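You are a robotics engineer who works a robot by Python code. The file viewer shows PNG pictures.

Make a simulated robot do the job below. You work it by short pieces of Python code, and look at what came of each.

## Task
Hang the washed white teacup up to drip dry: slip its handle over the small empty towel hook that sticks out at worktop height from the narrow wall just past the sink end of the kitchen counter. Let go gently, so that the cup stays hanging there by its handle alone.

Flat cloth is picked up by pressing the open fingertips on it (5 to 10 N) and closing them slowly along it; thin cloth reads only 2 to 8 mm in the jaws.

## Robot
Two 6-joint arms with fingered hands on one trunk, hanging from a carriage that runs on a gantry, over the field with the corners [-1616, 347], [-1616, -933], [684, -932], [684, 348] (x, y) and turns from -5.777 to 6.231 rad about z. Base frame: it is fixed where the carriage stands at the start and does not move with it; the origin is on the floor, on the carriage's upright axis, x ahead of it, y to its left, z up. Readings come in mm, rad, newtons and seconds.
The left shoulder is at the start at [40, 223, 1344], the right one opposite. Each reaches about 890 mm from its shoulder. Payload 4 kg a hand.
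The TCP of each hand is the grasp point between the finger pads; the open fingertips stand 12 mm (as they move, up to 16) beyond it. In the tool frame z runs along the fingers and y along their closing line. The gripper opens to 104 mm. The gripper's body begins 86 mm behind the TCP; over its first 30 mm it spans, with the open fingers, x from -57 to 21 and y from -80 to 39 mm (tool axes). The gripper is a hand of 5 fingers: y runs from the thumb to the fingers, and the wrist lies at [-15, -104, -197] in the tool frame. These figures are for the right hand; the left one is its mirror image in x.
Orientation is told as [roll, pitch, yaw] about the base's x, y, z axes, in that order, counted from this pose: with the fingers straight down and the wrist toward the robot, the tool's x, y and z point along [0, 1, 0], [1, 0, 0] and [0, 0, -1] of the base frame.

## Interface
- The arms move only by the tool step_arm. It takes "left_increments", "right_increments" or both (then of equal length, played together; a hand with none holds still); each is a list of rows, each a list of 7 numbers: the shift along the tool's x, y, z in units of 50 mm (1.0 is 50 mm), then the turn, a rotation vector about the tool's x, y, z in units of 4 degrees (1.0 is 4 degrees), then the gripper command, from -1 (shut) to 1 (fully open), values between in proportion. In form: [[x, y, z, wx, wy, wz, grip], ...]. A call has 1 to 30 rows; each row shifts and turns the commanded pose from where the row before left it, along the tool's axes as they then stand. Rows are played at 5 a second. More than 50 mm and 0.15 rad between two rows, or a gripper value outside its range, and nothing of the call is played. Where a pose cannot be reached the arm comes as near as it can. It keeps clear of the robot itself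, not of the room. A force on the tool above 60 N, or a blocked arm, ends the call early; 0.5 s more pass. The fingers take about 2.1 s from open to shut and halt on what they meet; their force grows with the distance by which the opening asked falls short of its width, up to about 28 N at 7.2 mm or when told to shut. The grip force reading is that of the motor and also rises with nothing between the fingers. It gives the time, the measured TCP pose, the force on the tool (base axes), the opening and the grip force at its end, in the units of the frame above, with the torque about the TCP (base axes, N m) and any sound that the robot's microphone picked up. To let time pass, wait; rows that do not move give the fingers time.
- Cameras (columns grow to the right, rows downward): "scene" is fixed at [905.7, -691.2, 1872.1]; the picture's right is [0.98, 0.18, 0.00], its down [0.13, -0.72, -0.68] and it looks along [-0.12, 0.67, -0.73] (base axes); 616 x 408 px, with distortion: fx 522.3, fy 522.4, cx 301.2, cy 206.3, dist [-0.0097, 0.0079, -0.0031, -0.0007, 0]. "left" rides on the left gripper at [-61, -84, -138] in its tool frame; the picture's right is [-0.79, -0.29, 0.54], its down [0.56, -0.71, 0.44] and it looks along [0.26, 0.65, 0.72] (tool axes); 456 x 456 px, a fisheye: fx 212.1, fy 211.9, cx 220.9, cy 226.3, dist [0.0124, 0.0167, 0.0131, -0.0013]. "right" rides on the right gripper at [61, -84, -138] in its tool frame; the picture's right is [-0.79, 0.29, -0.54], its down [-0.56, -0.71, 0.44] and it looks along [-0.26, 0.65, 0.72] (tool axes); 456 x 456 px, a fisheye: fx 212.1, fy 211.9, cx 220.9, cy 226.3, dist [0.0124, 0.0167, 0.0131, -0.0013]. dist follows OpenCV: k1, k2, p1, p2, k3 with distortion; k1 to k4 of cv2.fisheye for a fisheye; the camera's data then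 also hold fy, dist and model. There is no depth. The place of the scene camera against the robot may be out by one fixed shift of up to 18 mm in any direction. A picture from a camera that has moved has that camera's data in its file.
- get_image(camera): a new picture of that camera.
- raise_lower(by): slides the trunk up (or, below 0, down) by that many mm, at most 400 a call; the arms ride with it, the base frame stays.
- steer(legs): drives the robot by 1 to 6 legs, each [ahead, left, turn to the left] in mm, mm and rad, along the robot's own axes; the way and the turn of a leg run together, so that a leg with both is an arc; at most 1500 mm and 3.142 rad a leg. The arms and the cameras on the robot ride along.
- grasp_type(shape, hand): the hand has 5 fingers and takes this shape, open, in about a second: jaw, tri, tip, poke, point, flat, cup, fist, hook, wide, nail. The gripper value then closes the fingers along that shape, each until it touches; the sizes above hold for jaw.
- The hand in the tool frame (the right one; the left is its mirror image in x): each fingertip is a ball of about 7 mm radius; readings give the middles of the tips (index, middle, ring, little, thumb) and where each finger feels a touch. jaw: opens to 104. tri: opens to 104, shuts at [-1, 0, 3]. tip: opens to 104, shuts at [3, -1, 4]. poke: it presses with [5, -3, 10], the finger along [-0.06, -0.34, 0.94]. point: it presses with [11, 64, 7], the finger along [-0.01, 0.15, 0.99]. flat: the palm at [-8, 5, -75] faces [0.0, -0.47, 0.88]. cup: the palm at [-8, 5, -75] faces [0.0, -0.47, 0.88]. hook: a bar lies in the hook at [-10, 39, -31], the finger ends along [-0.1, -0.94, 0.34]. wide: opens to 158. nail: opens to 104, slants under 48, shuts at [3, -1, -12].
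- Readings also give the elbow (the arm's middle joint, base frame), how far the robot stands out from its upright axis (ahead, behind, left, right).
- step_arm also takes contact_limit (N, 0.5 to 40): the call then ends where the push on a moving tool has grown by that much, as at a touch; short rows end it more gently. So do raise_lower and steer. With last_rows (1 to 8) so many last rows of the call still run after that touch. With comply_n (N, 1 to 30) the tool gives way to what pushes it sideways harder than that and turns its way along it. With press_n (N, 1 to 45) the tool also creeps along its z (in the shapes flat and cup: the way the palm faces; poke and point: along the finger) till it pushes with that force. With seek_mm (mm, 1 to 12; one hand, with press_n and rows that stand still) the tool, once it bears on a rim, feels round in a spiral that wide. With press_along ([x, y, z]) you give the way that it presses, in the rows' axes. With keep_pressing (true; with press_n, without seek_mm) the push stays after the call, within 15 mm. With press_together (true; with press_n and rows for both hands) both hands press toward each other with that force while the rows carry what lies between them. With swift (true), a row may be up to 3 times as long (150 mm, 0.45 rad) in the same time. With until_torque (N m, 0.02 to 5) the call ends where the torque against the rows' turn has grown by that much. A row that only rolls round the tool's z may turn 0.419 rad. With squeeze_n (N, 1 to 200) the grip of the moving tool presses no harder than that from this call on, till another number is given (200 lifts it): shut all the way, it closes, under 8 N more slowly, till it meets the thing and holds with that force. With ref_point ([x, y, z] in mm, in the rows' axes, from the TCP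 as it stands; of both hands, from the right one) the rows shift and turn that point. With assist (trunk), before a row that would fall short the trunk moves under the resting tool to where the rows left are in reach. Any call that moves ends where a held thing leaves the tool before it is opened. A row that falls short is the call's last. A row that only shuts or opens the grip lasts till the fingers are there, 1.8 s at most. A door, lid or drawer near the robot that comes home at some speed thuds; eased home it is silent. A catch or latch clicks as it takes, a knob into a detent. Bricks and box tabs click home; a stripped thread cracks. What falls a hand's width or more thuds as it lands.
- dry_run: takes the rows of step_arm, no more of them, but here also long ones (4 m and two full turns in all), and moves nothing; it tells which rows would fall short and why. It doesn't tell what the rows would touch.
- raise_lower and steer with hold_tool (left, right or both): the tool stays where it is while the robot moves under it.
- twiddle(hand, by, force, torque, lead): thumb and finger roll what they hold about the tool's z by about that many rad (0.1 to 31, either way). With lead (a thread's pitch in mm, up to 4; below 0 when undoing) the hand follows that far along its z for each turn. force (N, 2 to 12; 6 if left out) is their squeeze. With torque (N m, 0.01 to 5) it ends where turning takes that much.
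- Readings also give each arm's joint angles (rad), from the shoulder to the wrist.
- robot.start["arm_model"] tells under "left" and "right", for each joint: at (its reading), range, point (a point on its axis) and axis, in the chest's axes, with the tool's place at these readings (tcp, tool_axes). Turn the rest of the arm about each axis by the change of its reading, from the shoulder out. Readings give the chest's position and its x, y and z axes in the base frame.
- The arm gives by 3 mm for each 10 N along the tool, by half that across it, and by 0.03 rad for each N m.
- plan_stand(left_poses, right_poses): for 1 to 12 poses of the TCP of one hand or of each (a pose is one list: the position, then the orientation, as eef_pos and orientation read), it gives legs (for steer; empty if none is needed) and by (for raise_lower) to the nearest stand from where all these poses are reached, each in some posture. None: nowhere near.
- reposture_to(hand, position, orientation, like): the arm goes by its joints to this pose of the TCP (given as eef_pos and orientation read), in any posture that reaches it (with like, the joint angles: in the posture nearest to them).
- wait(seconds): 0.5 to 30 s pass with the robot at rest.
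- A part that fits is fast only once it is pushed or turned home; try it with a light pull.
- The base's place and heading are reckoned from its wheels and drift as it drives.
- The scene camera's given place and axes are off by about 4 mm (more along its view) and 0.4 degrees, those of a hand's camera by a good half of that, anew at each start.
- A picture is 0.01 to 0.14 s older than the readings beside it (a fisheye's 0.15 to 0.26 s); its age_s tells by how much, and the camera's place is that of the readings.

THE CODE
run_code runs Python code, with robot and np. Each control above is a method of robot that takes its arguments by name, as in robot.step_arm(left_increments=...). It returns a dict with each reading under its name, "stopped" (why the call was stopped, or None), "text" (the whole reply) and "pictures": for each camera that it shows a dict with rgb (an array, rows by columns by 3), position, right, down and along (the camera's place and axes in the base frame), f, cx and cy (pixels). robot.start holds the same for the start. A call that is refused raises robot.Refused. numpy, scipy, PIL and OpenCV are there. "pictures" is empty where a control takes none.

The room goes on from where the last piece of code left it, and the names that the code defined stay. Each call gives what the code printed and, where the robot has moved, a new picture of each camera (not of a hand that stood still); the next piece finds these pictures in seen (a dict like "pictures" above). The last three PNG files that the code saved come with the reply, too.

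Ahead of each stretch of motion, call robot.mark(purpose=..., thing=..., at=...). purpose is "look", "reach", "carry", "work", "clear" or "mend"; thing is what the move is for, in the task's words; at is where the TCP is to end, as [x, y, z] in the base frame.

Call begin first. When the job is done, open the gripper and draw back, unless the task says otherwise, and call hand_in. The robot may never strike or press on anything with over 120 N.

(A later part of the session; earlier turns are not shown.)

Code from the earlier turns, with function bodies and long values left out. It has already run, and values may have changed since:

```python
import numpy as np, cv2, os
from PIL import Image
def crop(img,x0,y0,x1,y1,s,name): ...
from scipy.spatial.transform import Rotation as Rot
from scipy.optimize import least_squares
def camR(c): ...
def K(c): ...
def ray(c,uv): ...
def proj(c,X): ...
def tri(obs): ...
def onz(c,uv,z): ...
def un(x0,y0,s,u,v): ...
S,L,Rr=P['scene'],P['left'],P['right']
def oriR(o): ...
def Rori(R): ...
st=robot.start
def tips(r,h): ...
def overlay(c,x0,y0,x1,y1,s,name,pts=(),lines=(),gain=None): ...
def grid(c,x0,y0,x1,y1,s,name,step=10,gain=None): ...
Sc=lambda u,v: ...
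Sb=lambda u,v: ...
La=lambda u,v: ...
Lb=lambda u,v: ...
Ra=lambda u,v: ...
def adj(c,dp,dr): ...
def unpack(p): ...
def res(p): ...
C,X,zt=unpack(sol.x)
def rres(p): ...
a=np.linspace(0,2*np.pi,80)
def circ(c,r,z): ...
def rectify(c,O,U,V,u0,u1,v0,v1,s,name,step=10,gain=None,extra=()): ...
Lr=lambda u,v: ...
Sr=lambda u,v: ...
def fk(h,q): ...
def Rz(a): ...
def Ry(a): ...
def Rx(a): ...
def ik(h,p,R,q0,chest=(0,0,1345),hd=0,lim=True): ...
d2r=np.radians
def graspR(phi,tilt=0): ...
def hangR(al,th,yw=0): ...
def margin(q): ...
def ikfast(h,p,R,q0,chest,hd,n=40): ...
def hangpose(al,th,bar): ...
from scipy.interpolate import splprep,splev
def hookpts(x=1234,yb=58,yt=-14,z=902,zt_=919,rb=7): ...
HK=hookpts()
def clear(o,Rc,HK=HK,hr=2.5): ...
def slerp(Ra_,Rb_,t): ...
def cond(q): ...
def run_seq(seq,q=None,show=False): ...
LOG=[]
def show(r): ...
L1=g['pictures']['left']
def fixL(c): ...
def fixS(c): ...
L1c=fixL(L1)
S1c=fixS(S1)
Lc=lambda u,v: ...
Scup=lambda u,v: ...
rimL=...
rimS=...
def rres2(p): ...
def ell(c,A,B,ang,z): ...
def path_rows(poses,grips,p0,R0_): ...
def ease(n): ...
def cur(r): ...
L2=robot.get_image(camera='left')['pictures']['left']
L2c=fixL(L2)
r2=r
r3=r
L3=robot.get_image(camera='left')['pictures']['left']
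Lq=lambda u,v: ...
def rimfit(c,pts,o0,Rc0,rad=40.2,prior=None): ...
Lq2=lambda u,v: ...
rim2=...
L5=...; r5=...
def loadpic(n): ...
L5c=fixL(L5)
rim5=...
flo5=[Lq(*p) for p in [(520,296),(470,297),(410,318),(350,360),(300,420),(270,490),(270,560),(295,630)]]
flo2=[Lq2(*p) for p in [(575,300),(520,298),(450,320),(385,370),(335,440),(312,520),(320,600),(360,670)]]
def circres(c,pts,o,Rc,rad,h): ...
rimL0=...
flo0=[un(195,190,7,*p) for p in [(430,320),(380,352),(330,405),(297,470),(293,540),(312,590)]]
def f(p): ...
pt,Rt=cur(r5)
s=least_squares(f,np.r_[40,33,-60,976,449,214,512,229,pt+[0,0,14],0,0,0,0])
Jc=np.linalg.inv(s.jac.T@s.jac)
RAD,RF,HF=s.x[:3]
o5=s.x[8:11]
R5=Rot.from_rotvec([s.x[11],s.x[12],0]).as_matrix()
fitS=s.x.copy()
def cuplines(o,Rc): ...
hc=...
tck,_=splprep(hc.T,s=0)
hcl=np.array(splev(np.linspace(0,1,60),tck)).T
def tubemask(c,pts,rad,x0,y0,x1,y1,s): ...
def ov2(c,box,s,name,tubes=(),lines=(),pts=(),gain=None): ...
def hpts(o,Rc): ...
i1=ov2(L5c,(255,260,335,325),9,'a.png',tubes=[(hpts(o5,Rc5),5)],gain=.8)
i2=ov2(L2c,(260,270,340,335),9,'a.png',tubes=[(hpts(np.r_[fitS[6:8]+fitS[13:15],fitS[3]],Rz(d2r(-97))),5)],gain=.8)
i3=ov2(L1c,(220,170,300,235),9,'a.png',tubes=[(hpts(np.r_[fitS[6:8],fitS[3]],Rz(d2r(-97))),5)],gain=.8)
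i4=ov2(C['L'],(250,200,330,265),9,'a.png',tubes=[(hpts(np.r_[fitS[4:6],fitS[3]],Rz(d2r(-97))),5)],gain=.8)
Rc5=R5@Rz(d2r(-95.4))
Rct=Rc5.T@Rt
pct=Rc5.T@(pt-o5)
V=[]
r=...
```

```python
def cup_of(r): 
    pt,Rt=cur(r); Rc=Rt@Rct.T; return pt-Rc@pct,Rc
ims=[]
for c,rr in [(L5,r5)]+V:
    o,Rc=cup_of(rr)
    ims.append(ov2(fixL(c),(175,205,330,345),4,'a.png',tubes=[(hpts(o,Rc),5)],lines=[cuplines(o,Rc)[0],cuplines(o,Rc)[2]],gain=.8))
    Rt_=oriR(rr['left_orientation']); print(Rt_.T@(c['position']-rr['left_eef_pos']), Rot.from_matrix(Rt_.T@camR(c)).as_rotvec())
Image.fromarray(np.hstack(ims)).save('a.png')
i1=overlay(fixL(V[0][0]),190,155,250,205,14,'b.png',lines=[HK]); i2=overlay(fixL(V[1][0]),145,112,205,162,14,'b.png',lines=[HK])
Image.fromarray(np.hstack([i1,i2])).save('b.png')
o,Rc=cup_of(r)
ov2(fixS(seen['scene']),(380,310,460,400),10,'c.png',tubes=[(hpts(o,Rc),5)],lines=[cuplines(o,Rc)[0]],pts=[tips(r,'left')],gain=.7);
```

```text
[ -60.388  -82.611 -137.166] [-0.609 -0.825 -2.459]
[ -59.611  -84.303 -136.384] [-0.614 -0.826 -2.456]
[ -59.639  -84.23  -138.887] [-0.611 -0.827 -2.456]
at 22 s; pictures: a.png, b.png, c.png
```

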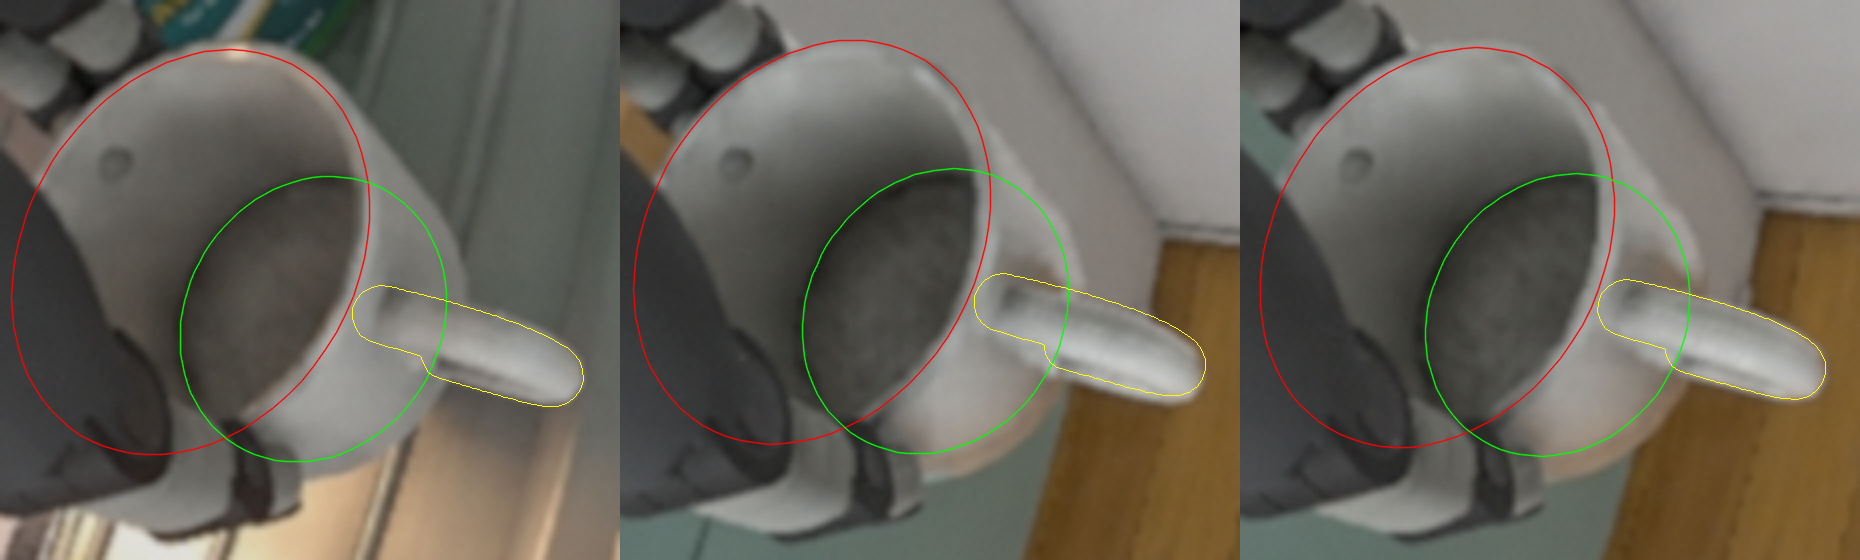

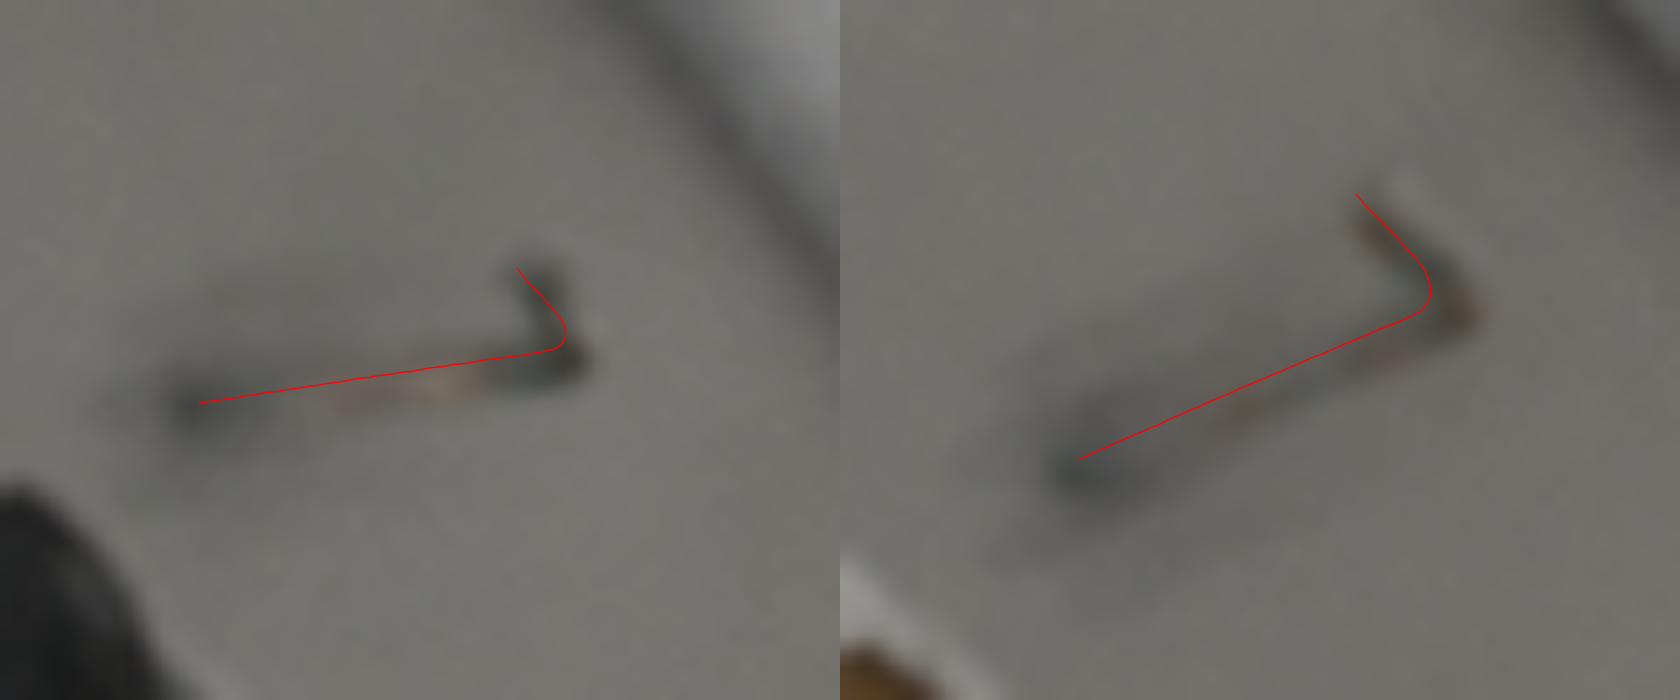

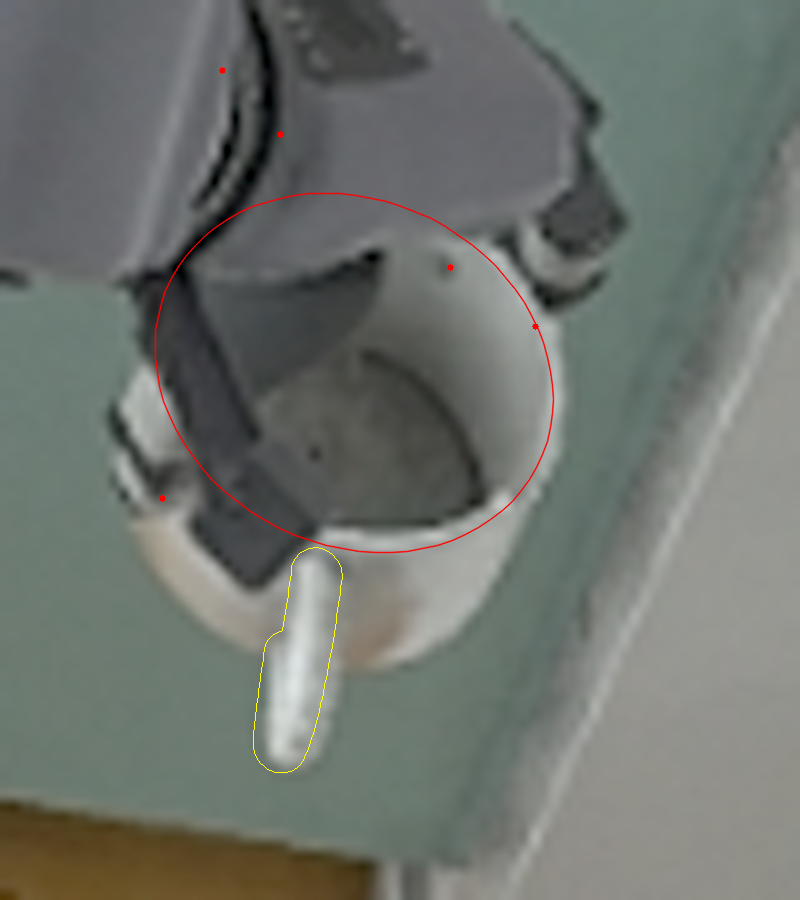

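```python
pairs=[(L,st),(L1,LOG[0]),(L2,r2),(L3,r3),(L5,r5)]+V
hp_=np.mean([oriR(rr['left_orientation']).T@(c['position']-rr['left_eef_pos']) for c,rr in pairs],0)
hR_=Rot.from_matrix([oriR(rr['left_orientation']).T@camR(c) for c,rr in pairs]).mean().as_matrix()
print(hp_)
def toolpose(c,rr):
    p1,R1=cur(rr); R2=camR(c)@hR_.T; Rm=slerp(R1,R2,.5); p2=c['position']-Rm@hp_
    return (p1+p2)/2,Rm
def cam_at(c,p,R):
    c=dict(c); c['position']=p+R@hp_; c['right'],c['down'],c['along']=(R@hR_).T; return fixL(c)
def camof(c,rr): return cam_at(c,*toolpose(c,rr))
# cup in tool frame, consistent with the camera
Rt5=camR(L5)@hR_.T; pt5=L5['position']-Rt5@hp_
Rct=Rc5.T@Rt5; pct=Rc5.T@(pt5-o5); print(pct)
def cup_at(p,R): Rc=R@Rct.T; return p-Rc@pct,Rc
c0_,c1_=camof(*V[0]),camof(*V[1])
u0=lambda u,v:un(190,155,14,u,v); u1=lambda u,v:un(145,112,14,u,v)
hobs={'base':[(c0_,u0(190,405)),(c1_,u1(235,472))],'bend':[(c0_,u0(575,367)),(c1_,u1(622,318))],'tip':[(c0_,u0(535,265)),(c1_,u1(535,190))]}
for k,v in hobs.items(): print(k,tri(v))
barm=np.array([68,0,-28.5])
def barpose(al,th,bar,yw=0):
    Rc=hangR(al,th,yw); o=np.array(bar)-Rc@barm
    return o+Rc@pct,Rc@Rct
pcur,Rcur=cur(r); ch=np.array(r['chest position']); hdg=np.arctan2(r['chest axes'][0][1],r['chest axes'][0][0]); qa=np.array(r['left_joint angles'])
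print(r['chest axes'],hdg)
pP,RP=barpose(15,45,[1232,-72,940])
qa=ikfast('left',pcur,Rcur,qa,ch,hdg)[0]
qb,e,_=ikfast('left',pP,RP,np.array([0.3,.8,0,1.2,-2,1,-.5]),ch,hdg); print(qa,qb,e,pP)
def trap(n,k):
    v=np.minimum(np.minimum((np.arange(n)+.5)/k,(n-np.arange(n)-.5)/k),1); return np.cumsum(v)/v.sum()
poses=[]
for t in trap(22,4):
    p,R,_=fk('left',qa+(qb-qa)*t); R=Rz(hdg)@R; U,_,Vt=np.linalg.svd(R); poses.append((Rz(hdg)@p+ch,U@Vt))
rows=path_rows(poses,[-1]*22,pcur,Rcur)
print(np.abs(np.linalg.norm(np.array(rows)[:,3:6],axis=1)).max()*d2r(4),np.linalg.norm(np.array(rows)[:,:3],axis=1).max()*50)
for p,R in poses[::3]:
    o,Rc=cup_at(p,R); print(p.round(),o.round(),(o+Rc@barm).round(),np.round(clear(o,Rc)))
print(robot.dry_run(left_increments=rows)['text'])
```

```text
[ -60.12   -83.623 -138.434]
[ -3.559  -0.768 -14.751]
base (array([1238.285,   65.883,  898.274]), array([0.5, 0.5]))
bend (array([1236.437,   -8.862,  897.499]), array([0.7, 0.7]))
tip (array([1237.269,  -13.753,  917.038]), array([0.4, 0.4]))
[[0.9999, -0.0136, -0.0002], [0.0136, 0.9999, -0.0001], [0.0002, 0.0001, 1.0]] -0.013600521492170338
[ 0.081  1.007  0.     1.969 -2.658  1.506 -2.14 ] [ 0.299  0.818  0.     1.305 -2.05   1.035 -0.416] 0.013871425266069342 [1200.198 -118.902  894.184]
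0.1452813995732513 10.134495785349275
[1044. -146.  886.] [1044. -149.  901.] [1038. -217.  873.] [189. 254.]
[1061. -153.  882.] [1061. -154.  897.] [1068. -226.  881.] [179. 241.]
[1091. -161.  880.] [1088. -158.  895.] [1114. -227.  901.] [161. 217.]
[1120. -162.  884.] [1115. -156.  897.] [1157. -210.  924.] [142. 189.]
[1148. -157.  889.] [1140. -149.  900.] [1193. -178.  942.] [120. 156.]
[1173. -144.  893.] [1163. -136.  901.] [1218. -135.  950.] [ 97. 116.]
[1193. -127.  895.] [1181. -120.  900.] [1230.  -89.  946.] [73. 72.]
[1200. -119.  894.] [1187. -113.  899.] [1232.  -72.  940.] [63. 54.]
every row is in reach
left fingertips at the last pose, as now bent (base frame): [[1196.0, -110.0, 850.0], [1193.0, -129.0, 856.0], [1133.0, -133.0, 913.0], [1126.0, -148.0, 918.0], [1212.0, -119.0, 938.0]]
at 22 s; pictures: scene
```

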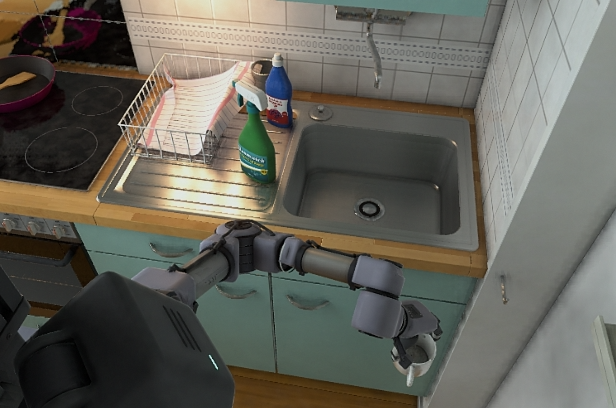

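```python
r=show(robot.step_arm(left_increments=rows))
V.append((robot.get_image(camera='left')['pictures']['left'],r))
c2_=camof(*V[-1]); o,Rc=cup_at(*toolpose(*V[-1]))
ov2(c2_,(150,110,400,360),4,'a.png',tubes=[(hpts(o,Rc),5)],lines=[cuplines(o,Rc)[0],cuplines(o,Rc)[2],HK],gain=.8)
ov2(fixS(seen['scene']),(440,260,540,370),9,'c.png',tubes=[(hpts(o,Rc),5)],lines=[cuplines(o,Rc)[0],HK],gain=.8);
```

```text
stopped: None
  time 26.9
  left_eef_pos [1200.5, -119.2, 894.0]
  left_orientation [0.22, 1.355, -3.107]
  left_ft_force [0.5, -0.7, -2.3]
  left_ft_torque [-0.02, 0.09, 0.0]
  left_finger_gap 72.5
  left_gripper_force 20.2
  left_shape tri
  left_fingertips [[-10.4, 44.6, 3.6], [9.8, 38.8, 4.6], [26.8, -4.2, -65.4], [42.9, -6.7, -69.2], [-0.3, -44.3, 2.8]]
  left_touch [[-8.7, 40.9, 4.2], [8.0, 35.1, 4.4], None, None, [-2.6, -40.0, 3.4]]
  left_joint angles [0.295, 0.826, 0.0, 1.312, -2.046, 1.035, -0.408]
  left_elbow [719.9, -113.3, 1002.6]
  right_eef_pos [1163.5, -1020.3, 1142.0]
  robot x, y, heading [576.6, -589.1, -0.014]
  chest position [577.1, -586.0, 1221.6]
at 27 s; pictures: scene, left, a.png, c.png
```

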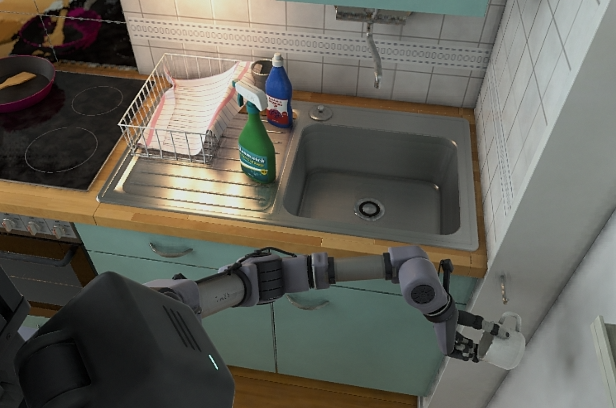

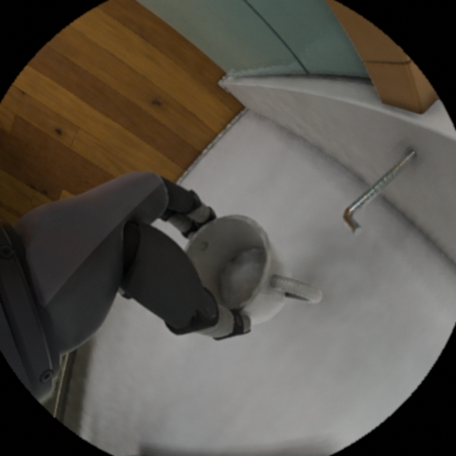

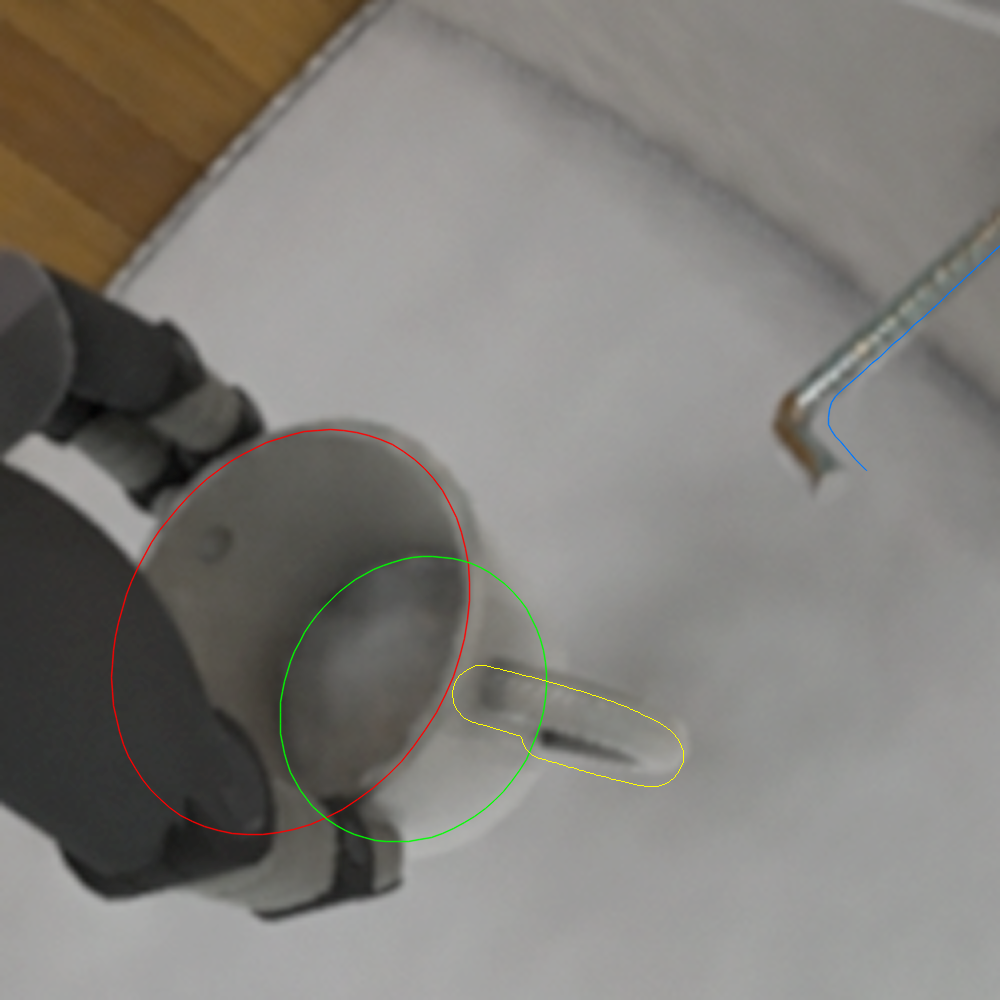

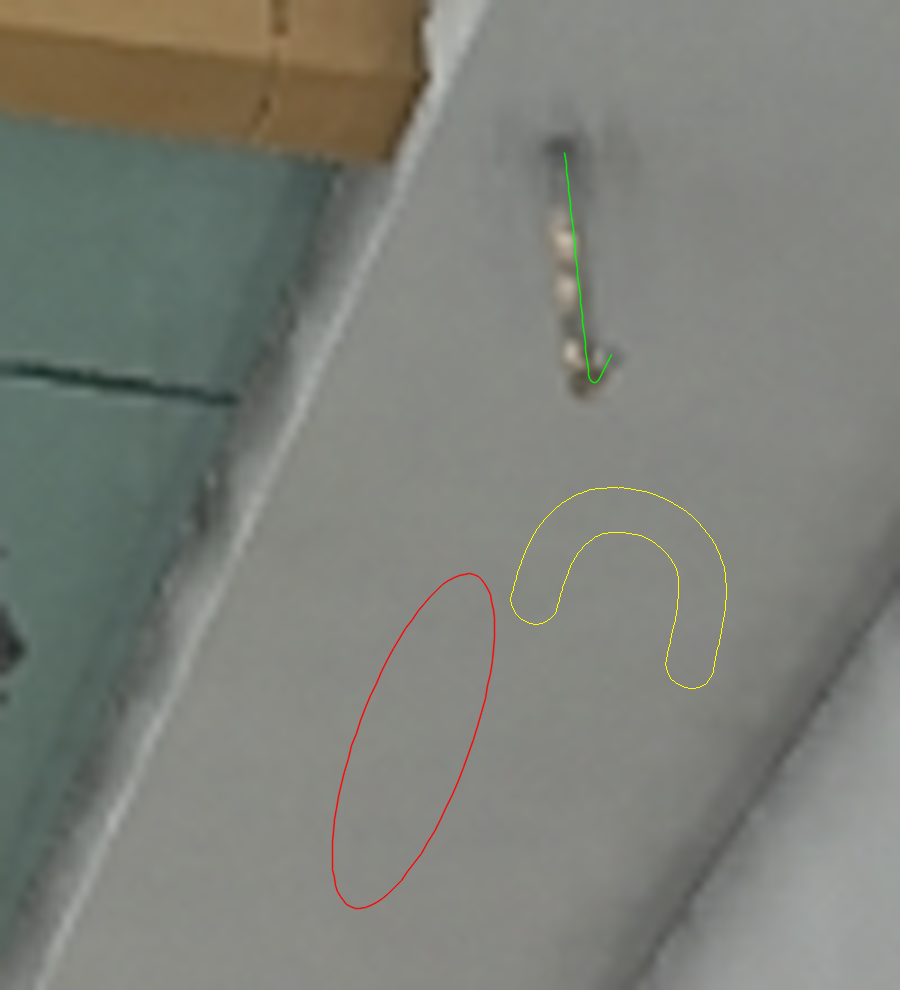

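```python
def avgimg(cam,n=4):
    cs_=[robot.get_image(camera=cam)['pictures'][cam] for _ in range(n)]
    c=dict(cs_[0]); c['rgb']=np.mean([k['rgb'].astype(float) for k in cs_],0).round().astype(np.uint8); return c
def stretch(c,box,s,name,lo=1,hi=99.5):
    x0,y0,x1,y1=box; im=cv2.resize(np.ascontiguousarray(c['rgb'][y0:y1,x0:x1]).astype(np.float32),None,fx=s,fy=s,interpolation=cv2.INTER_CUBIC)
    l,h=np.percentile(im,[lo,hi]); im=np.clip((im-l)/(h-l)*255,0,255).astype(np.uint8); Image.fromarray(im).save(name); return im
V[-1]=(avgimg('left'),r); S6=fixS(avgimg('scene')); c2_=camof(*V[-1])
stretch(c2_,(330,140,430,245),9,'a.png')
stretch(c2_,(175,200,330,355),6,'b.png',lo=15)
ov2(S6,(465,265,545,375),9,'c.png',tubes=[(hpts(o,Rc),5)],lines=[cuplines(o,Rc)[0],HK],gain=1.1);
```

```text
at 27 s; pictures: a.png, b.png, c.png
```

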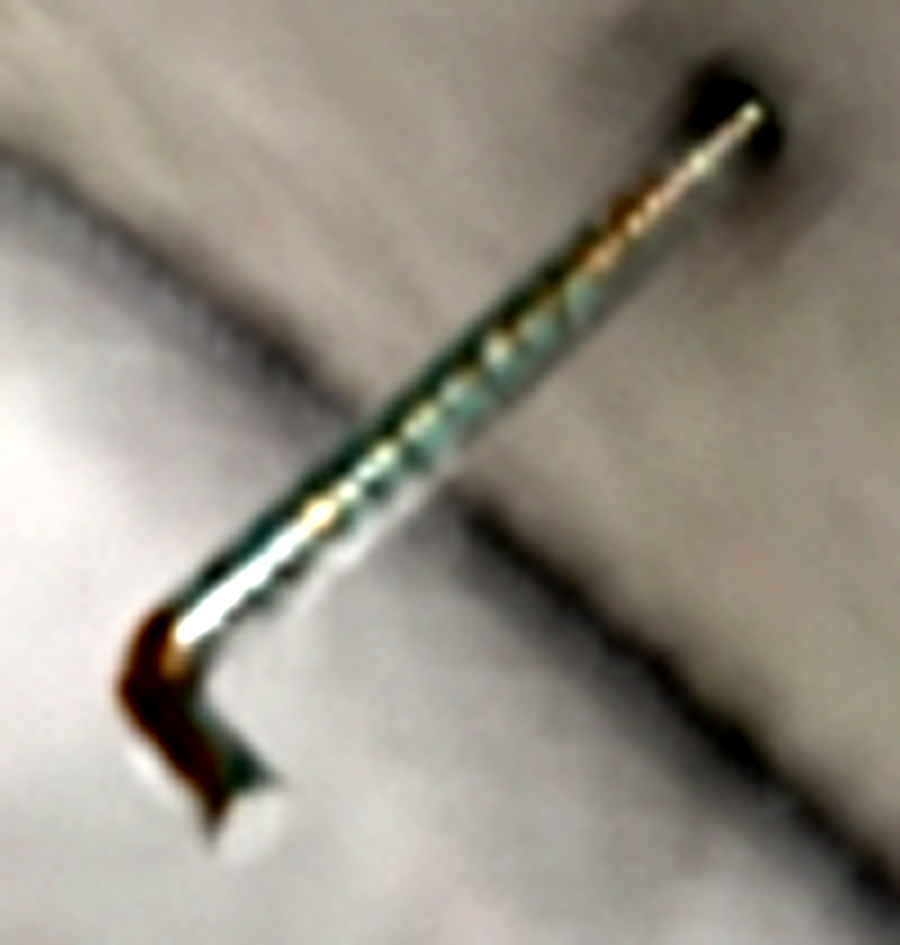

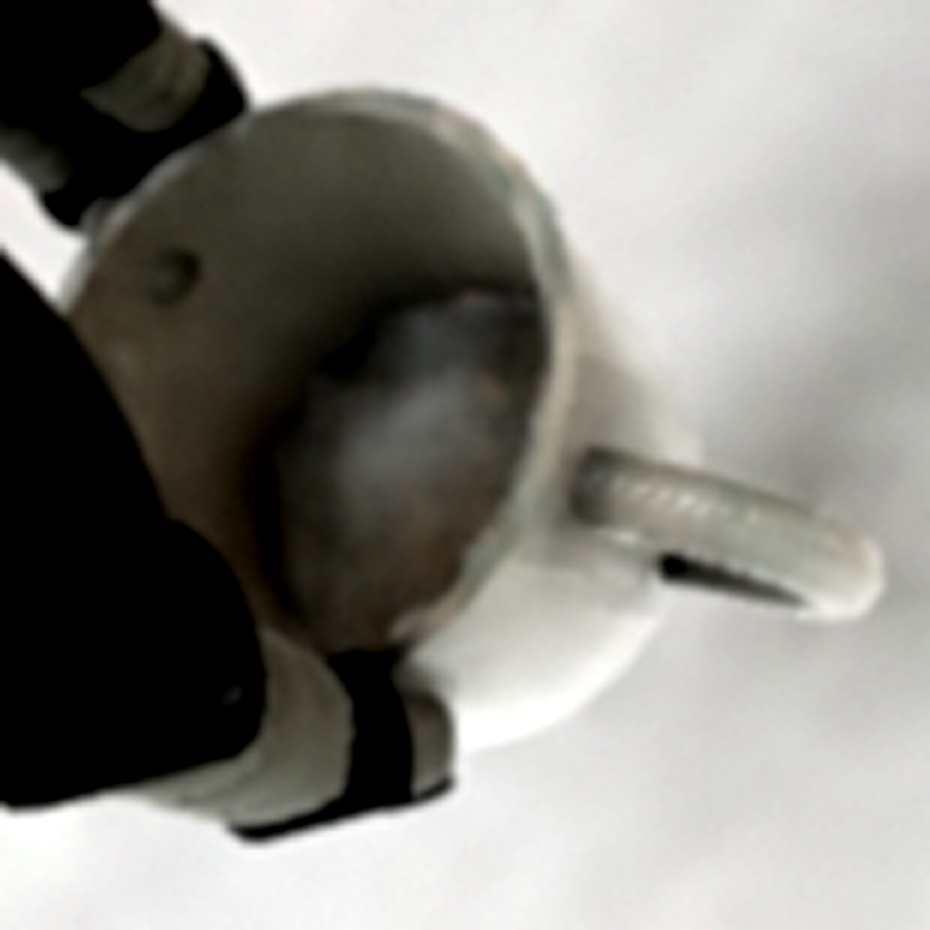

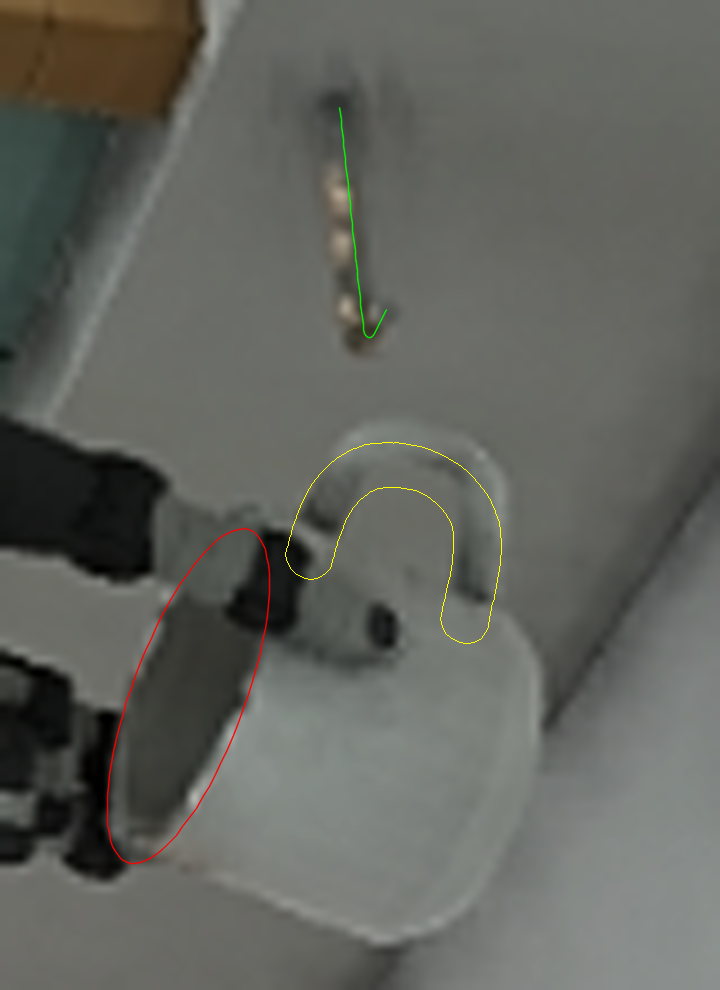

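```python
u2=lambda u,v:un(330,140,9,u,v)
# cup in hand from this view
rim6=[Lq(*p) for p in [(72,295),(110,225),(170,165),(250,120),(340,99),(410,106),(475,143),(525,200),(555,270),(564,345),(553,425),(525,505),(488,565),(445,612),(405,642)]]
flo6=[Lq(*p) for p in [(520,293),(460,290),(400,305),(335,350),(285,415),(262,490),(265,560),(295,625)]]
p6,R6=toolpose(*V[2]); o6p,Rc6p=cup_at(p6,R6)
def f(p):
    Rc=Rc6p@Rot.from_rotvec([p[3],p[4],0]).as_matrix(); o=o6p+Rc6p@p[:3]
    return np.r_[circres(c2_,rim6,o,Rc,RAD,0)/.4,circres(c2_,flo6,o,Rc,RF,HF)/1.,p[:3]/1.5,p[3:5]/.03]
s=least_squares(f,np.zeros(5)); print(s.cost,s.x)
o6=o6p+Rc6p@s.x[:3]; Rc6=Rc6p@Rot.from_rotvec([s.x[3],s.x[4],0]).as_matrix()
ims=[]
for dz in (0,1.5):
    im=stretch(c2_,(255,255,335,320),9,'a.png',lo=3)
    cs_,_=cv2.findContours(tubemask(c2_,hpts(o6,Rc6@Rz(d2r(dz))),5,255,255,335,320,9),cv2.RETR_LIST,cv2.CHAIN_APPROX_NONE); cv2.drawContours(im,cs_,-1,(255,0,0),1); ims.append(im)
Image.fromarray(np.hstack(ims)).save('a.png')
obs=[(c0_,{'base':u0(190,405),'bend':u0(575,367),'tip':u0(533,258)},.7),(c1_,{'base':u1(235,472),'bend':u1(622,318),'tip':u1(546,188)},.6),(c2_,{'base':u2(742,124),'bend':u2(160,682),'tip':u2(243,820)},.6)]
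def hookkeys(h):
    x,y,z,ya,Ln,Ht,lean=h; d=np.array([-np.sin(ya),np.cos(ya),0]); b=np.array([x,y,z])
    return {'bend':b,'base':b+d*Ln,'tip':b+[0,0,Ht]-d*lean}
def hres(p,obs):
    k=hookkeys(p[:7]); r_=[p[3]/.012]
    for i,(c,ob,sg) in enumerate(obs):
        e=p[7+6*i:13+6*i]; cc_=adj(c,e[:3],e[3:]); r_+=list(e[:3]/1.)+list(e[3:]/.004)
        for n,uv in ob.items(): r_+=list((proj(cc_,k[n])-uv)/sg)
    return np.array(r_)
s=least_squares(hres,np.r_[1234,-14,900,0,72,18,0,np.zeros(6*len(obs))],args=(obs,),x_scale='jac'); print(s.cost,s.x[:7],np.sqrt(np.diag(np.linalg.inv(s.jac.T@s.jac)))[:7]); print(s.x[7:].reshape(-1,6))
print(hookkeys(s.x[:7])); hfit=s.x.copy()
stretch(S6,(485,265,535,340),14,'b.png',lo=3)
```

```text
11.68588872169591 [-0.966  1.806 -2.526  0.003  0.037]
8.457001830152153 [1230.856  -17.919  902.7      0.009   71.469   16.52     2.729] [2.12  1.37  1.773 0.009 1.322 0.651 0.578]
[[-0.202 -0.472 -0.702 -0.005  0.003 -0.001]
 [ 0.176  0.028  0.088 -0.    -0.001 -0.001]
 [ 0.026  0.444  0.614  0.003 -0.001 -0.   ]]
{'bend': array([1230.856,  -17.919,  902.7  ]), 'base': array([1230.207,   53.547,  902.7  ]), 'tip': array([1230.88 ,  -20.648,  919.22 ])}
at 27 s; pictures: a.png, b.png
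```

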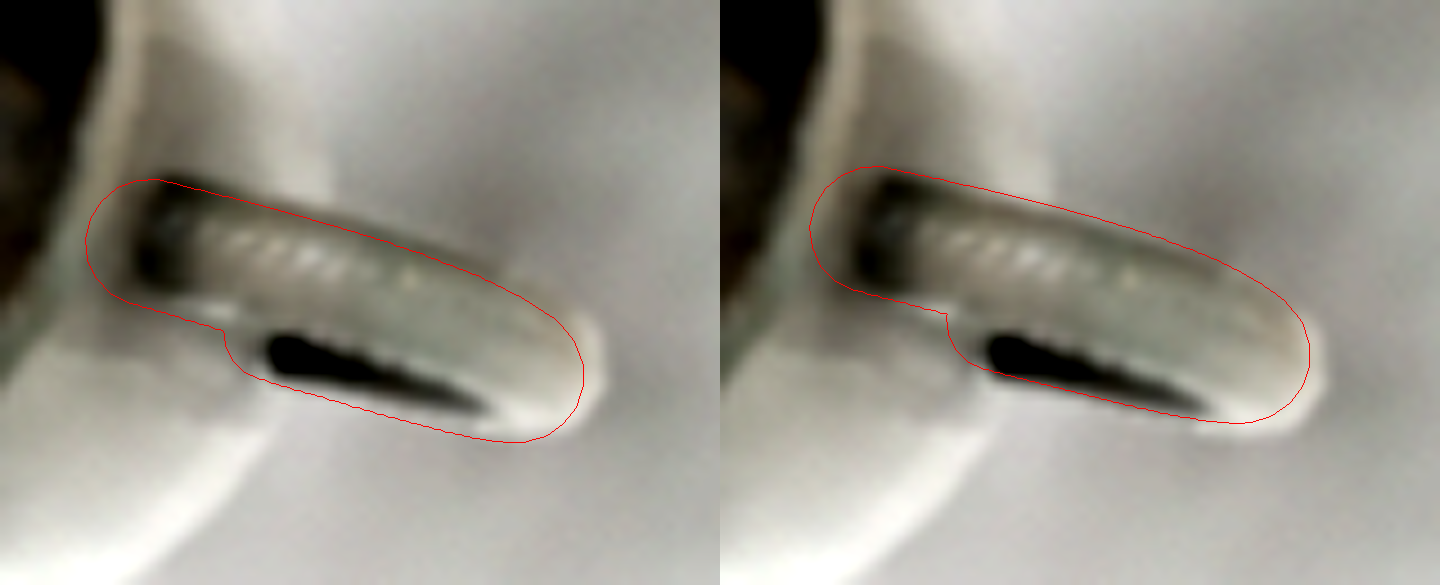

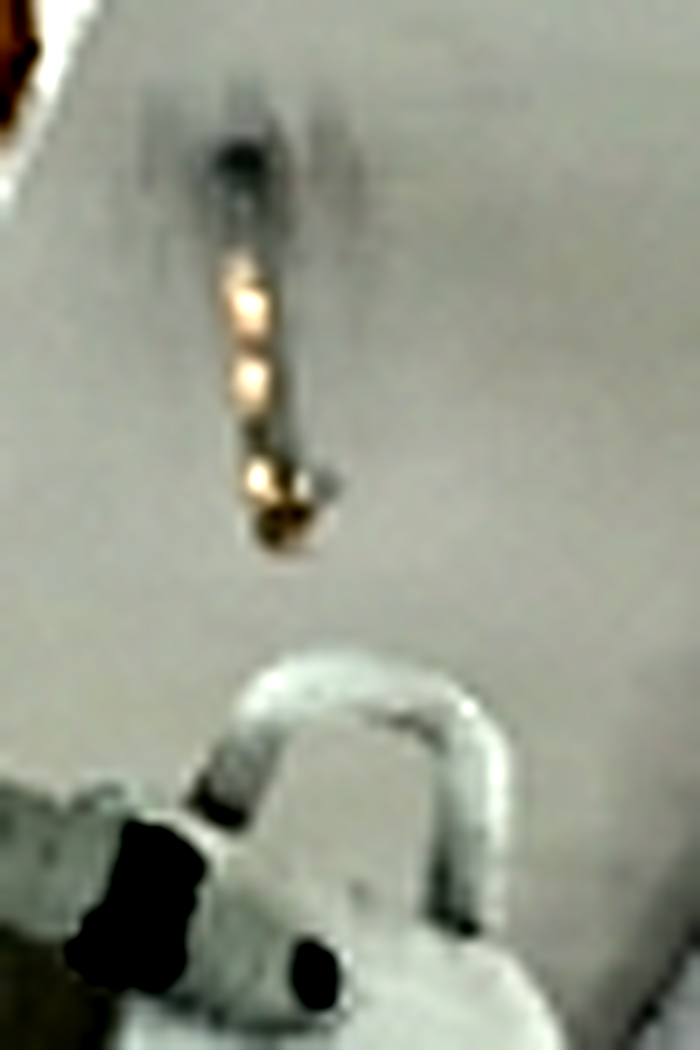

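```python
uh=lambda u,v:un(255,255,9,u,v); us=lambda u,v:un(485,265,14,u,v)
hsil6=[uh(*p) for p in [(190,175),(300,200),(400,230),(500,268),(565,298),(598,330),(607,370),(590,412),(550,437),(500,437),(400,408),(300,384)]]
hcen6=[us(*p) for p in [(222,800),(248,745),(278,700),(335,680),(400,693),(455,722),(478,780),(470,850),(462,915)]]
hfine=np.array(splev(np.linspace(0,1,400),tck)).T
def raydist(c,uvs,Pts):
    d=ray(c,np.array(uvs)); v=Pts-c['position']
    return np.sqrt(np.maximum((v*v).sum(1)[None,:]-(d@v.T)**2,0)).min(1)
def hfpts(o,Rc): return o+np.c_[hfine[:,0],0*hfine[:,0],hfine[:,1]]@Rc.T
def sigdist(c,uvs,Pts):
    q=proj(c,Pts); out=[]
    for uv in np.array(uvs):
        i=np.clip(np.argmin(((q-uv)**2).sum(1)),1,len(q)-2); t=q[i+1]-q[i-1]; t/=np.linalg.norm(t); out.append(t[0]*(uv-q[i])[1]-t[1]*(uv-q[i])[0])
    return np.array(out)
sobs={'base':us(240,160),'bend':us(280,530),'tip':us(318,485)}
def jres(p):
    e=p[-9:]; Rc=Rc6p@Rot.from_rotvec(e[3:6]).as_matrix(); o=o6p+Rc6p@e[:3]
    # cup is fixed to the (perturbed) camera of view 2
    ee=p[7+12:7+18]; dR=Rot.from_rotvec(ee[3:]).as_matrix(); o_w=c2_['position']+ee[:3]+dR@(o-c2_['position']); Rc_w=dR@Rc
    Sx=adj(S6,e[6:9],np.zeros(3)); k=hookkeys(p[:7])
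    r_=list(hres(p[:-9],obs))+list(circres(c2_,rim6,o,Rc,RAD,0)/.4)+list(circres(c2_,flo6,o,Rc,RF,HF)/1.5)+list((raydist(c2_,hsil6,hfpts(o,Rc))-5)/.4)
    r_+=list(e[:3]/1.5)+list(e[3:6]/.03)+list(e[6:9]/6)+list(sigdist(Sx,hcen6,hfpts(o_w,Rc_w))/.7)
    for n,uv in sobs.items(): r_+=list((proj(Sx,k[n])-uv)/.5)
    return np.array(r_)
s=least_squares(jres,np.r_[hfit,np.zeros(9)],x_scale='jac',diff_step=None); sd=np.sqrt(np.diag(np.linalg.inv(s.jac.T@s.jac)))
print(s.cost,s.x[:7],sd[:7]); print(s.x[7:-9].reshape(-1,6)); print(s.x[-9:],sd[-9:]); jf=s.x.copy()
e=jf[-9:]; Rc6=Rc6p@Rot.from_rotvec(e[3:6]).as_matrix(); o6=o6p+Rc6p@e[:3]
ee=jf[19:25]; dR=Rot.from_rotvec(ee[3:]).as_matrix()
KH={n:c2_['position']+dR.T@(v-c2_['position']-ee[:3]) for n,v in hookkeys(jf[:7]).items()}; print(KH)
Rct=Rc6.T@R6; pct=Rc6.T@(p6-o6); print(pct, 'bar',o6+Rc6@barm, 'axis',Rc6[:,2],'handle dir',Rc6[:,0])
def hookline(K_,rb=4):
    b,t,w_=K_['bend'],K_['tip'],K_['base']; d=(w_-b)/np.linalg.norm(w_-b); u=(t-b)/np.linalg.norm(t-b)
    A=[w_+(b+d*rb-w_)*s_ for s_ in np.linspace(0,1,50)]
    A+=[(1-s_)**2*(b+d*rb)+2*s_*(1-s_)*b+s_**2*(b+u*rb) for s_ in np.linspace(0,1,7)[1:]]
    A+=[b+u*rb+(t-u*1.5-b-u*rb)*s_ for s_ in np.linspace(0,1,9)[1:]]
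    return np.array(A)
HK=hookline(KH)
ov2(c2_,(250,140,430,325),5,'a.png',tubes=[(hpts(o6,Rc6),5),(HK,3)],lines=[cuplines(o6,Rc6)[0]],gain=1.2)
ov2(adj(S6,e[6:9],np.zeros(3)),(480,265,540,345),12,'b.png',tubes=[(hpts(o6,Rc6),5),(HK,3)],gain=1.2);
```

```text
24.981000046777652 [1231.105  -17.802  902.507    0.009   71.476   16.617    2.734] [1.271 1.174 1.221 0.008 0.827 0.595 0.553]
[[-0.179 -0.486 -0.697 -0.005  0.003 -0.001]
 [ 0.197  0.002  0.071 -0.    -0.001 -0.001]
 [ 0.025  0.61   0.676  0.002 -0.001  0.   ]]
[ 0.424  1.108 -0.505  0.006  0.014  0.02  -1.547 -4.549 -1.805] [0.219 0.23  0.359 0.006 0.005 0.004 1.872 3.347 4.552]
{'bend': array([1230.955,  -18.621,  901.633]), 'base': array([1230.309,   52.852,  901.496]), 'tip': array([1231.   ,  -21.323,  918.254])}
[ -3.827  -1.886 -14.287] bar [1232.794  -70.668  938.221] axis [-0.963  0.185  0.196] handle dir [0.27  0.696 0.665]
at 27 s; pictures: a.png, b.png
```

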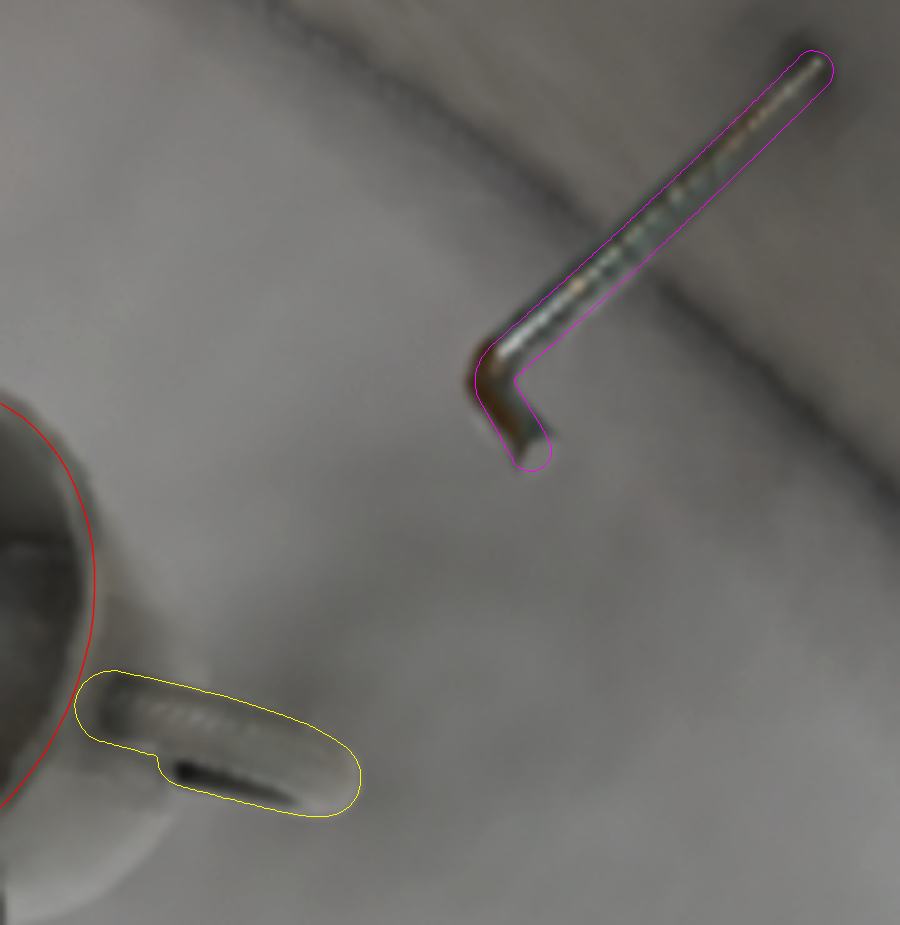

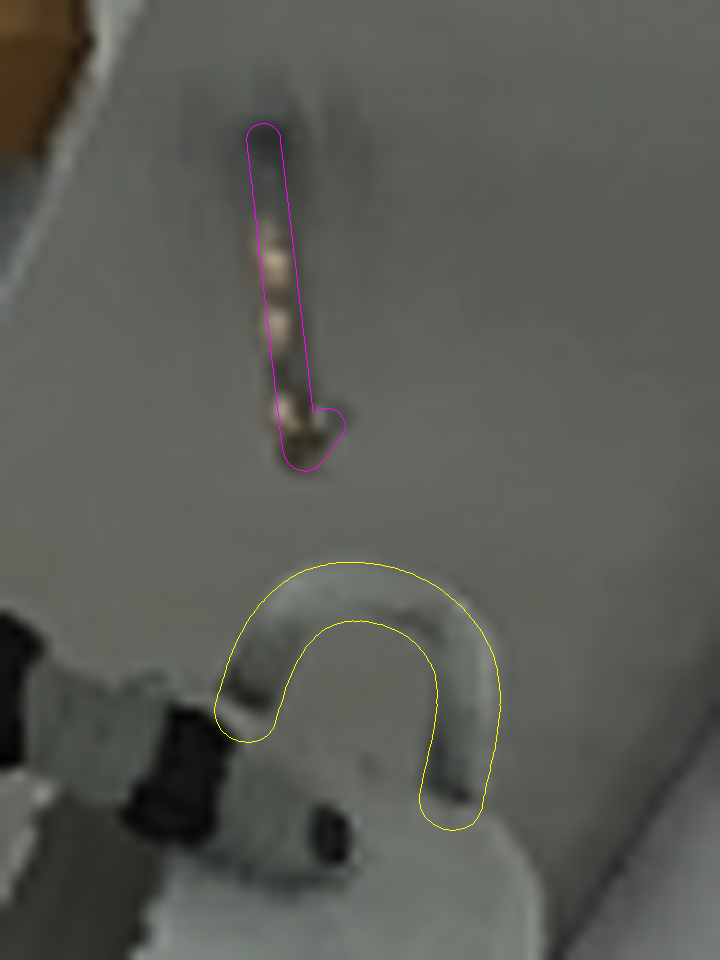

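```python
from scipy.optimize import minimize
WALL=KH['base'][1]
thumb=[((0,-44.5,3),8),((0,-43,-12),9),((0,-41,-25),10),((0,-37,-50),14)]
def clear2(p,R,HK_=None):
    H_=HK if HK_ is None else HK_
    o,Rc=cup_at(p,R); q=(H_-o)@Rc; rad=np.hypot(q[:,0],q[:,1])
    db=(np.hypot(np.maximum(rad-42,0),np.maximum(np.maximum(q[:,2],-68-q[:,2]),0))-3).min()
    dp=np.min(np.hypot(q[:,None,0]-hcl[None,:,0],q[:,None,2]-hcl[None,:,1]),1)
    dh=(np.hypot(dp,q[:,1])-8).min()
    dt=min((np.linalg.norm(H_-(p+R@np.array(c)),axis=1)-rr-3).min() for c,rr in thumb)
    return db,dh,dt
for th in (45,50):
  for y in (-45,-35,-28,-22,-17,-13,-9,-5):
    s=minimize(lambda v:-min(clear2(*barpose(15,th,[v[0],y,v[1]]))) if (v[1]>922 or y>-12) else 50,[1231,932 if y<-12 else 922],method='Nelder-Mead',options={'initial_simplex':np.array([[1231,932],[1233,932],[1231,929]])-[0,0 if y<-12 else 9],'maxiter':60})
    print(th,y,s.x.round(1),np.round(clear2(*barpose(15,th,[s.x[0],y,s.x[1]])),1))
for th,y in ((38,-6),(30,-5),(20,-5),(10,-5),(3,-5)):
    s=minimize(lambda v:-min(clear2(*barpose(15,th,[v[0],y,v[1]]))),[1231,917],method='Nelder-Mead',options={'initial_simplex':np.array([[1231,917],[1233,917],[1231,915]]),'maxiter':60})
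    print(th,y,s.x.round(1),np.round(clear2(*barpose(15,th,[s.x[0],y,s.x[1]])),1))
```

```text
45 -45 [-1.377e+12  1.705e+11] [1.388e+12 1.388e+12 1.388e+12]
45 -35 [-3.504e+11  1.001e+11] [3.644e+11 3.644e+11 3.644e+11]
45 -28 [-6.367e+11  2.610e+11] [6.881e+11 6.881e+11 6.881e+11]
45 -22 [-4.499e+10  2.759e+10] [5.278e+10 5.278e+10 5.278e+10]
45 -17 [1231.9  931. ] [ 6.3  6.3 39.4]
45 -13 [1233.2  926.3] [ 4.6  4.6 34.3]
45 -9 [1234.6  919.4] [ 4.8  4.8 29.5]
45 -5 [1231.6  915.3] [ 5.5  5.5 27.6]
50 -45 [-1.338e+12  6.120e+11] [1.471e+12 1.471e+12 1.471e+12]
50 -35 [-5.351e+11  1.284e+11] [5.502e+11 5.502e+11 5.502e+11]
50 -28 [-7.608e+11  4.281e+11] [8.73e+11 8.73e+11 8.73e+11]
50 -22 [-2.296e+11  1.218e+11] [2.599e+11 2.599e+11 2.599e+11]
50 -17 [1229.7  934.4] [ 7.9  7.9 42.6]
50 -13 [1233.1  927.7] [ 5.5  5.5 35.6]
50 -9 [1234.8  920.2] [ 5.1  5.1 29.8]
50 -5 [1231.   915.5] [ 5.5  5.5 27.7]
38 -6 [1232.5  915.5] [ 5.8  5.8 28.2]
30 -5 [1233.3  915.2] [ 5.8  5.8 26.5]
20 -5 [1234.1  915.6] [ 6.3  6.3 25.1]
10 -5 [1234.5  916.2] [ 7.1  7.1 23.9]
3 -5 [1234.6  916.6] [ 7.5  7.5 23.4]
at 27 s; pictures: none, as the robot has not moved
```

```python
def bar_path(W,n_per):
    W=np.array(W,float); out=[]
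    for i,n in enumerate(n_per):
        for t in np.arange(1,n+1)/n:
            v=W[i]+(W[i+1]-W[i])*t; out.append(barpose(15,v[3],v[:3]))
    return out
pT,RT=barpose(15,48,[1231.5,-29,934.5])
poses=[(p6+(pT-p6)*t,slerp(R6,RT,t)) for t in ease(7)]
print([np.round(clear2(*p),1).tolist() for p in poses])
rows=path_rows(poses,[-1]*len(poses),p6,R6)
dr=robot.dry_run(left_increments=rows)['text']; print(dr)
if dr.startswith('every row'):
    r=show(robot.step_arm(left_increments=rows,contact_limit=3))
    V.append((avgimg('left'),r)); S7=adj(fixS(avgimg('scene')),jf[-3:],np.zeros(3)); c3_=camof(*V[-1]); p7,R7=toolpose(*V[-1]); o7,Rc7=cup_at(p7,R7)
    print('bar',o7+Rc7@barm,clear2(p7,R7))
    ov2(c3_,(250,200,400,335),7,'a.png',tubes=[(hpts(o7,Rc7),5),(HK,3)],lines=[cuplines(o7,Rc7)[0]],gain=1.2)
    ov2(S7,(480,265,540,335),12,'b.png',tubes=[(hpts(o7,Rc7),5),(HK,3)],gain=1.2)
    stretch(c3_,(270,200,400,325),8,'c.png',lo=1)
```

```text
[[53.6, 43.7, 89.1], [48.1, 38.1, 83.4], [40.7, 30.6, 75.6], [32.5, 22.9, 67.2], [25.2, 16.6, 59.5], [19.8, 12.6, 54.1], [17.8, 11.4, 51.9]]
every row is in reach
left fingertips at the last pose, as now bent (base frame): [[1196.0, -71.0, 847.0], [1193.0, -90.0, 854.0], [1132.0, -92.0, 910.0], [1125.0, -107.0, 915.0], [1211.0, -77.0, 935.0]]
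stopped: None
  time 29.2
  left_eef_pos [1198.8, -79.1, 892.8]
  left_orientation [0.386, 1.371, -2.946]
  left_ft_force [0.8, -0.7, -1.9]
  left_ft_torque [-0.03, 0.05, 0.0]
  left_finger_gap 72.6
  left_gripper_force 20.0
  left_shape tri
  left_fingertips [[-10.4, 44.8, 4.2], [9.8, 38.8, 4.6], [26.8, -4.2, -65.4], [42.9, -6.7, -69.2], [-0.3, -44.3, 2.8]]
  left_touch [[-8.7, 40.8, 4.2], [7.6, 34.9, 3.8], None, None, [-1.4, -38.5, 3.6]]
  left_joint angles [0.309, 0.859, 0.0, 1.166, -1.895, 0.99, -0.571]
  left_elbow [719.0, -106.0, 1016.6]
  right_eef_pos [1163.5, -1020.4, 1142.0]
  robot x, y, heading [576.6, -589.2, -0.014]
  chest position [577.1, -586.1, 1221.6]
bar [1231.356  -28.546  935.317] (np.float64(17.114269874214614), np.float64(11.926285260791918), np.float64(51.788211965647555))
at 29 s; pictures: scene, left, a.png, b.png, c.png
```

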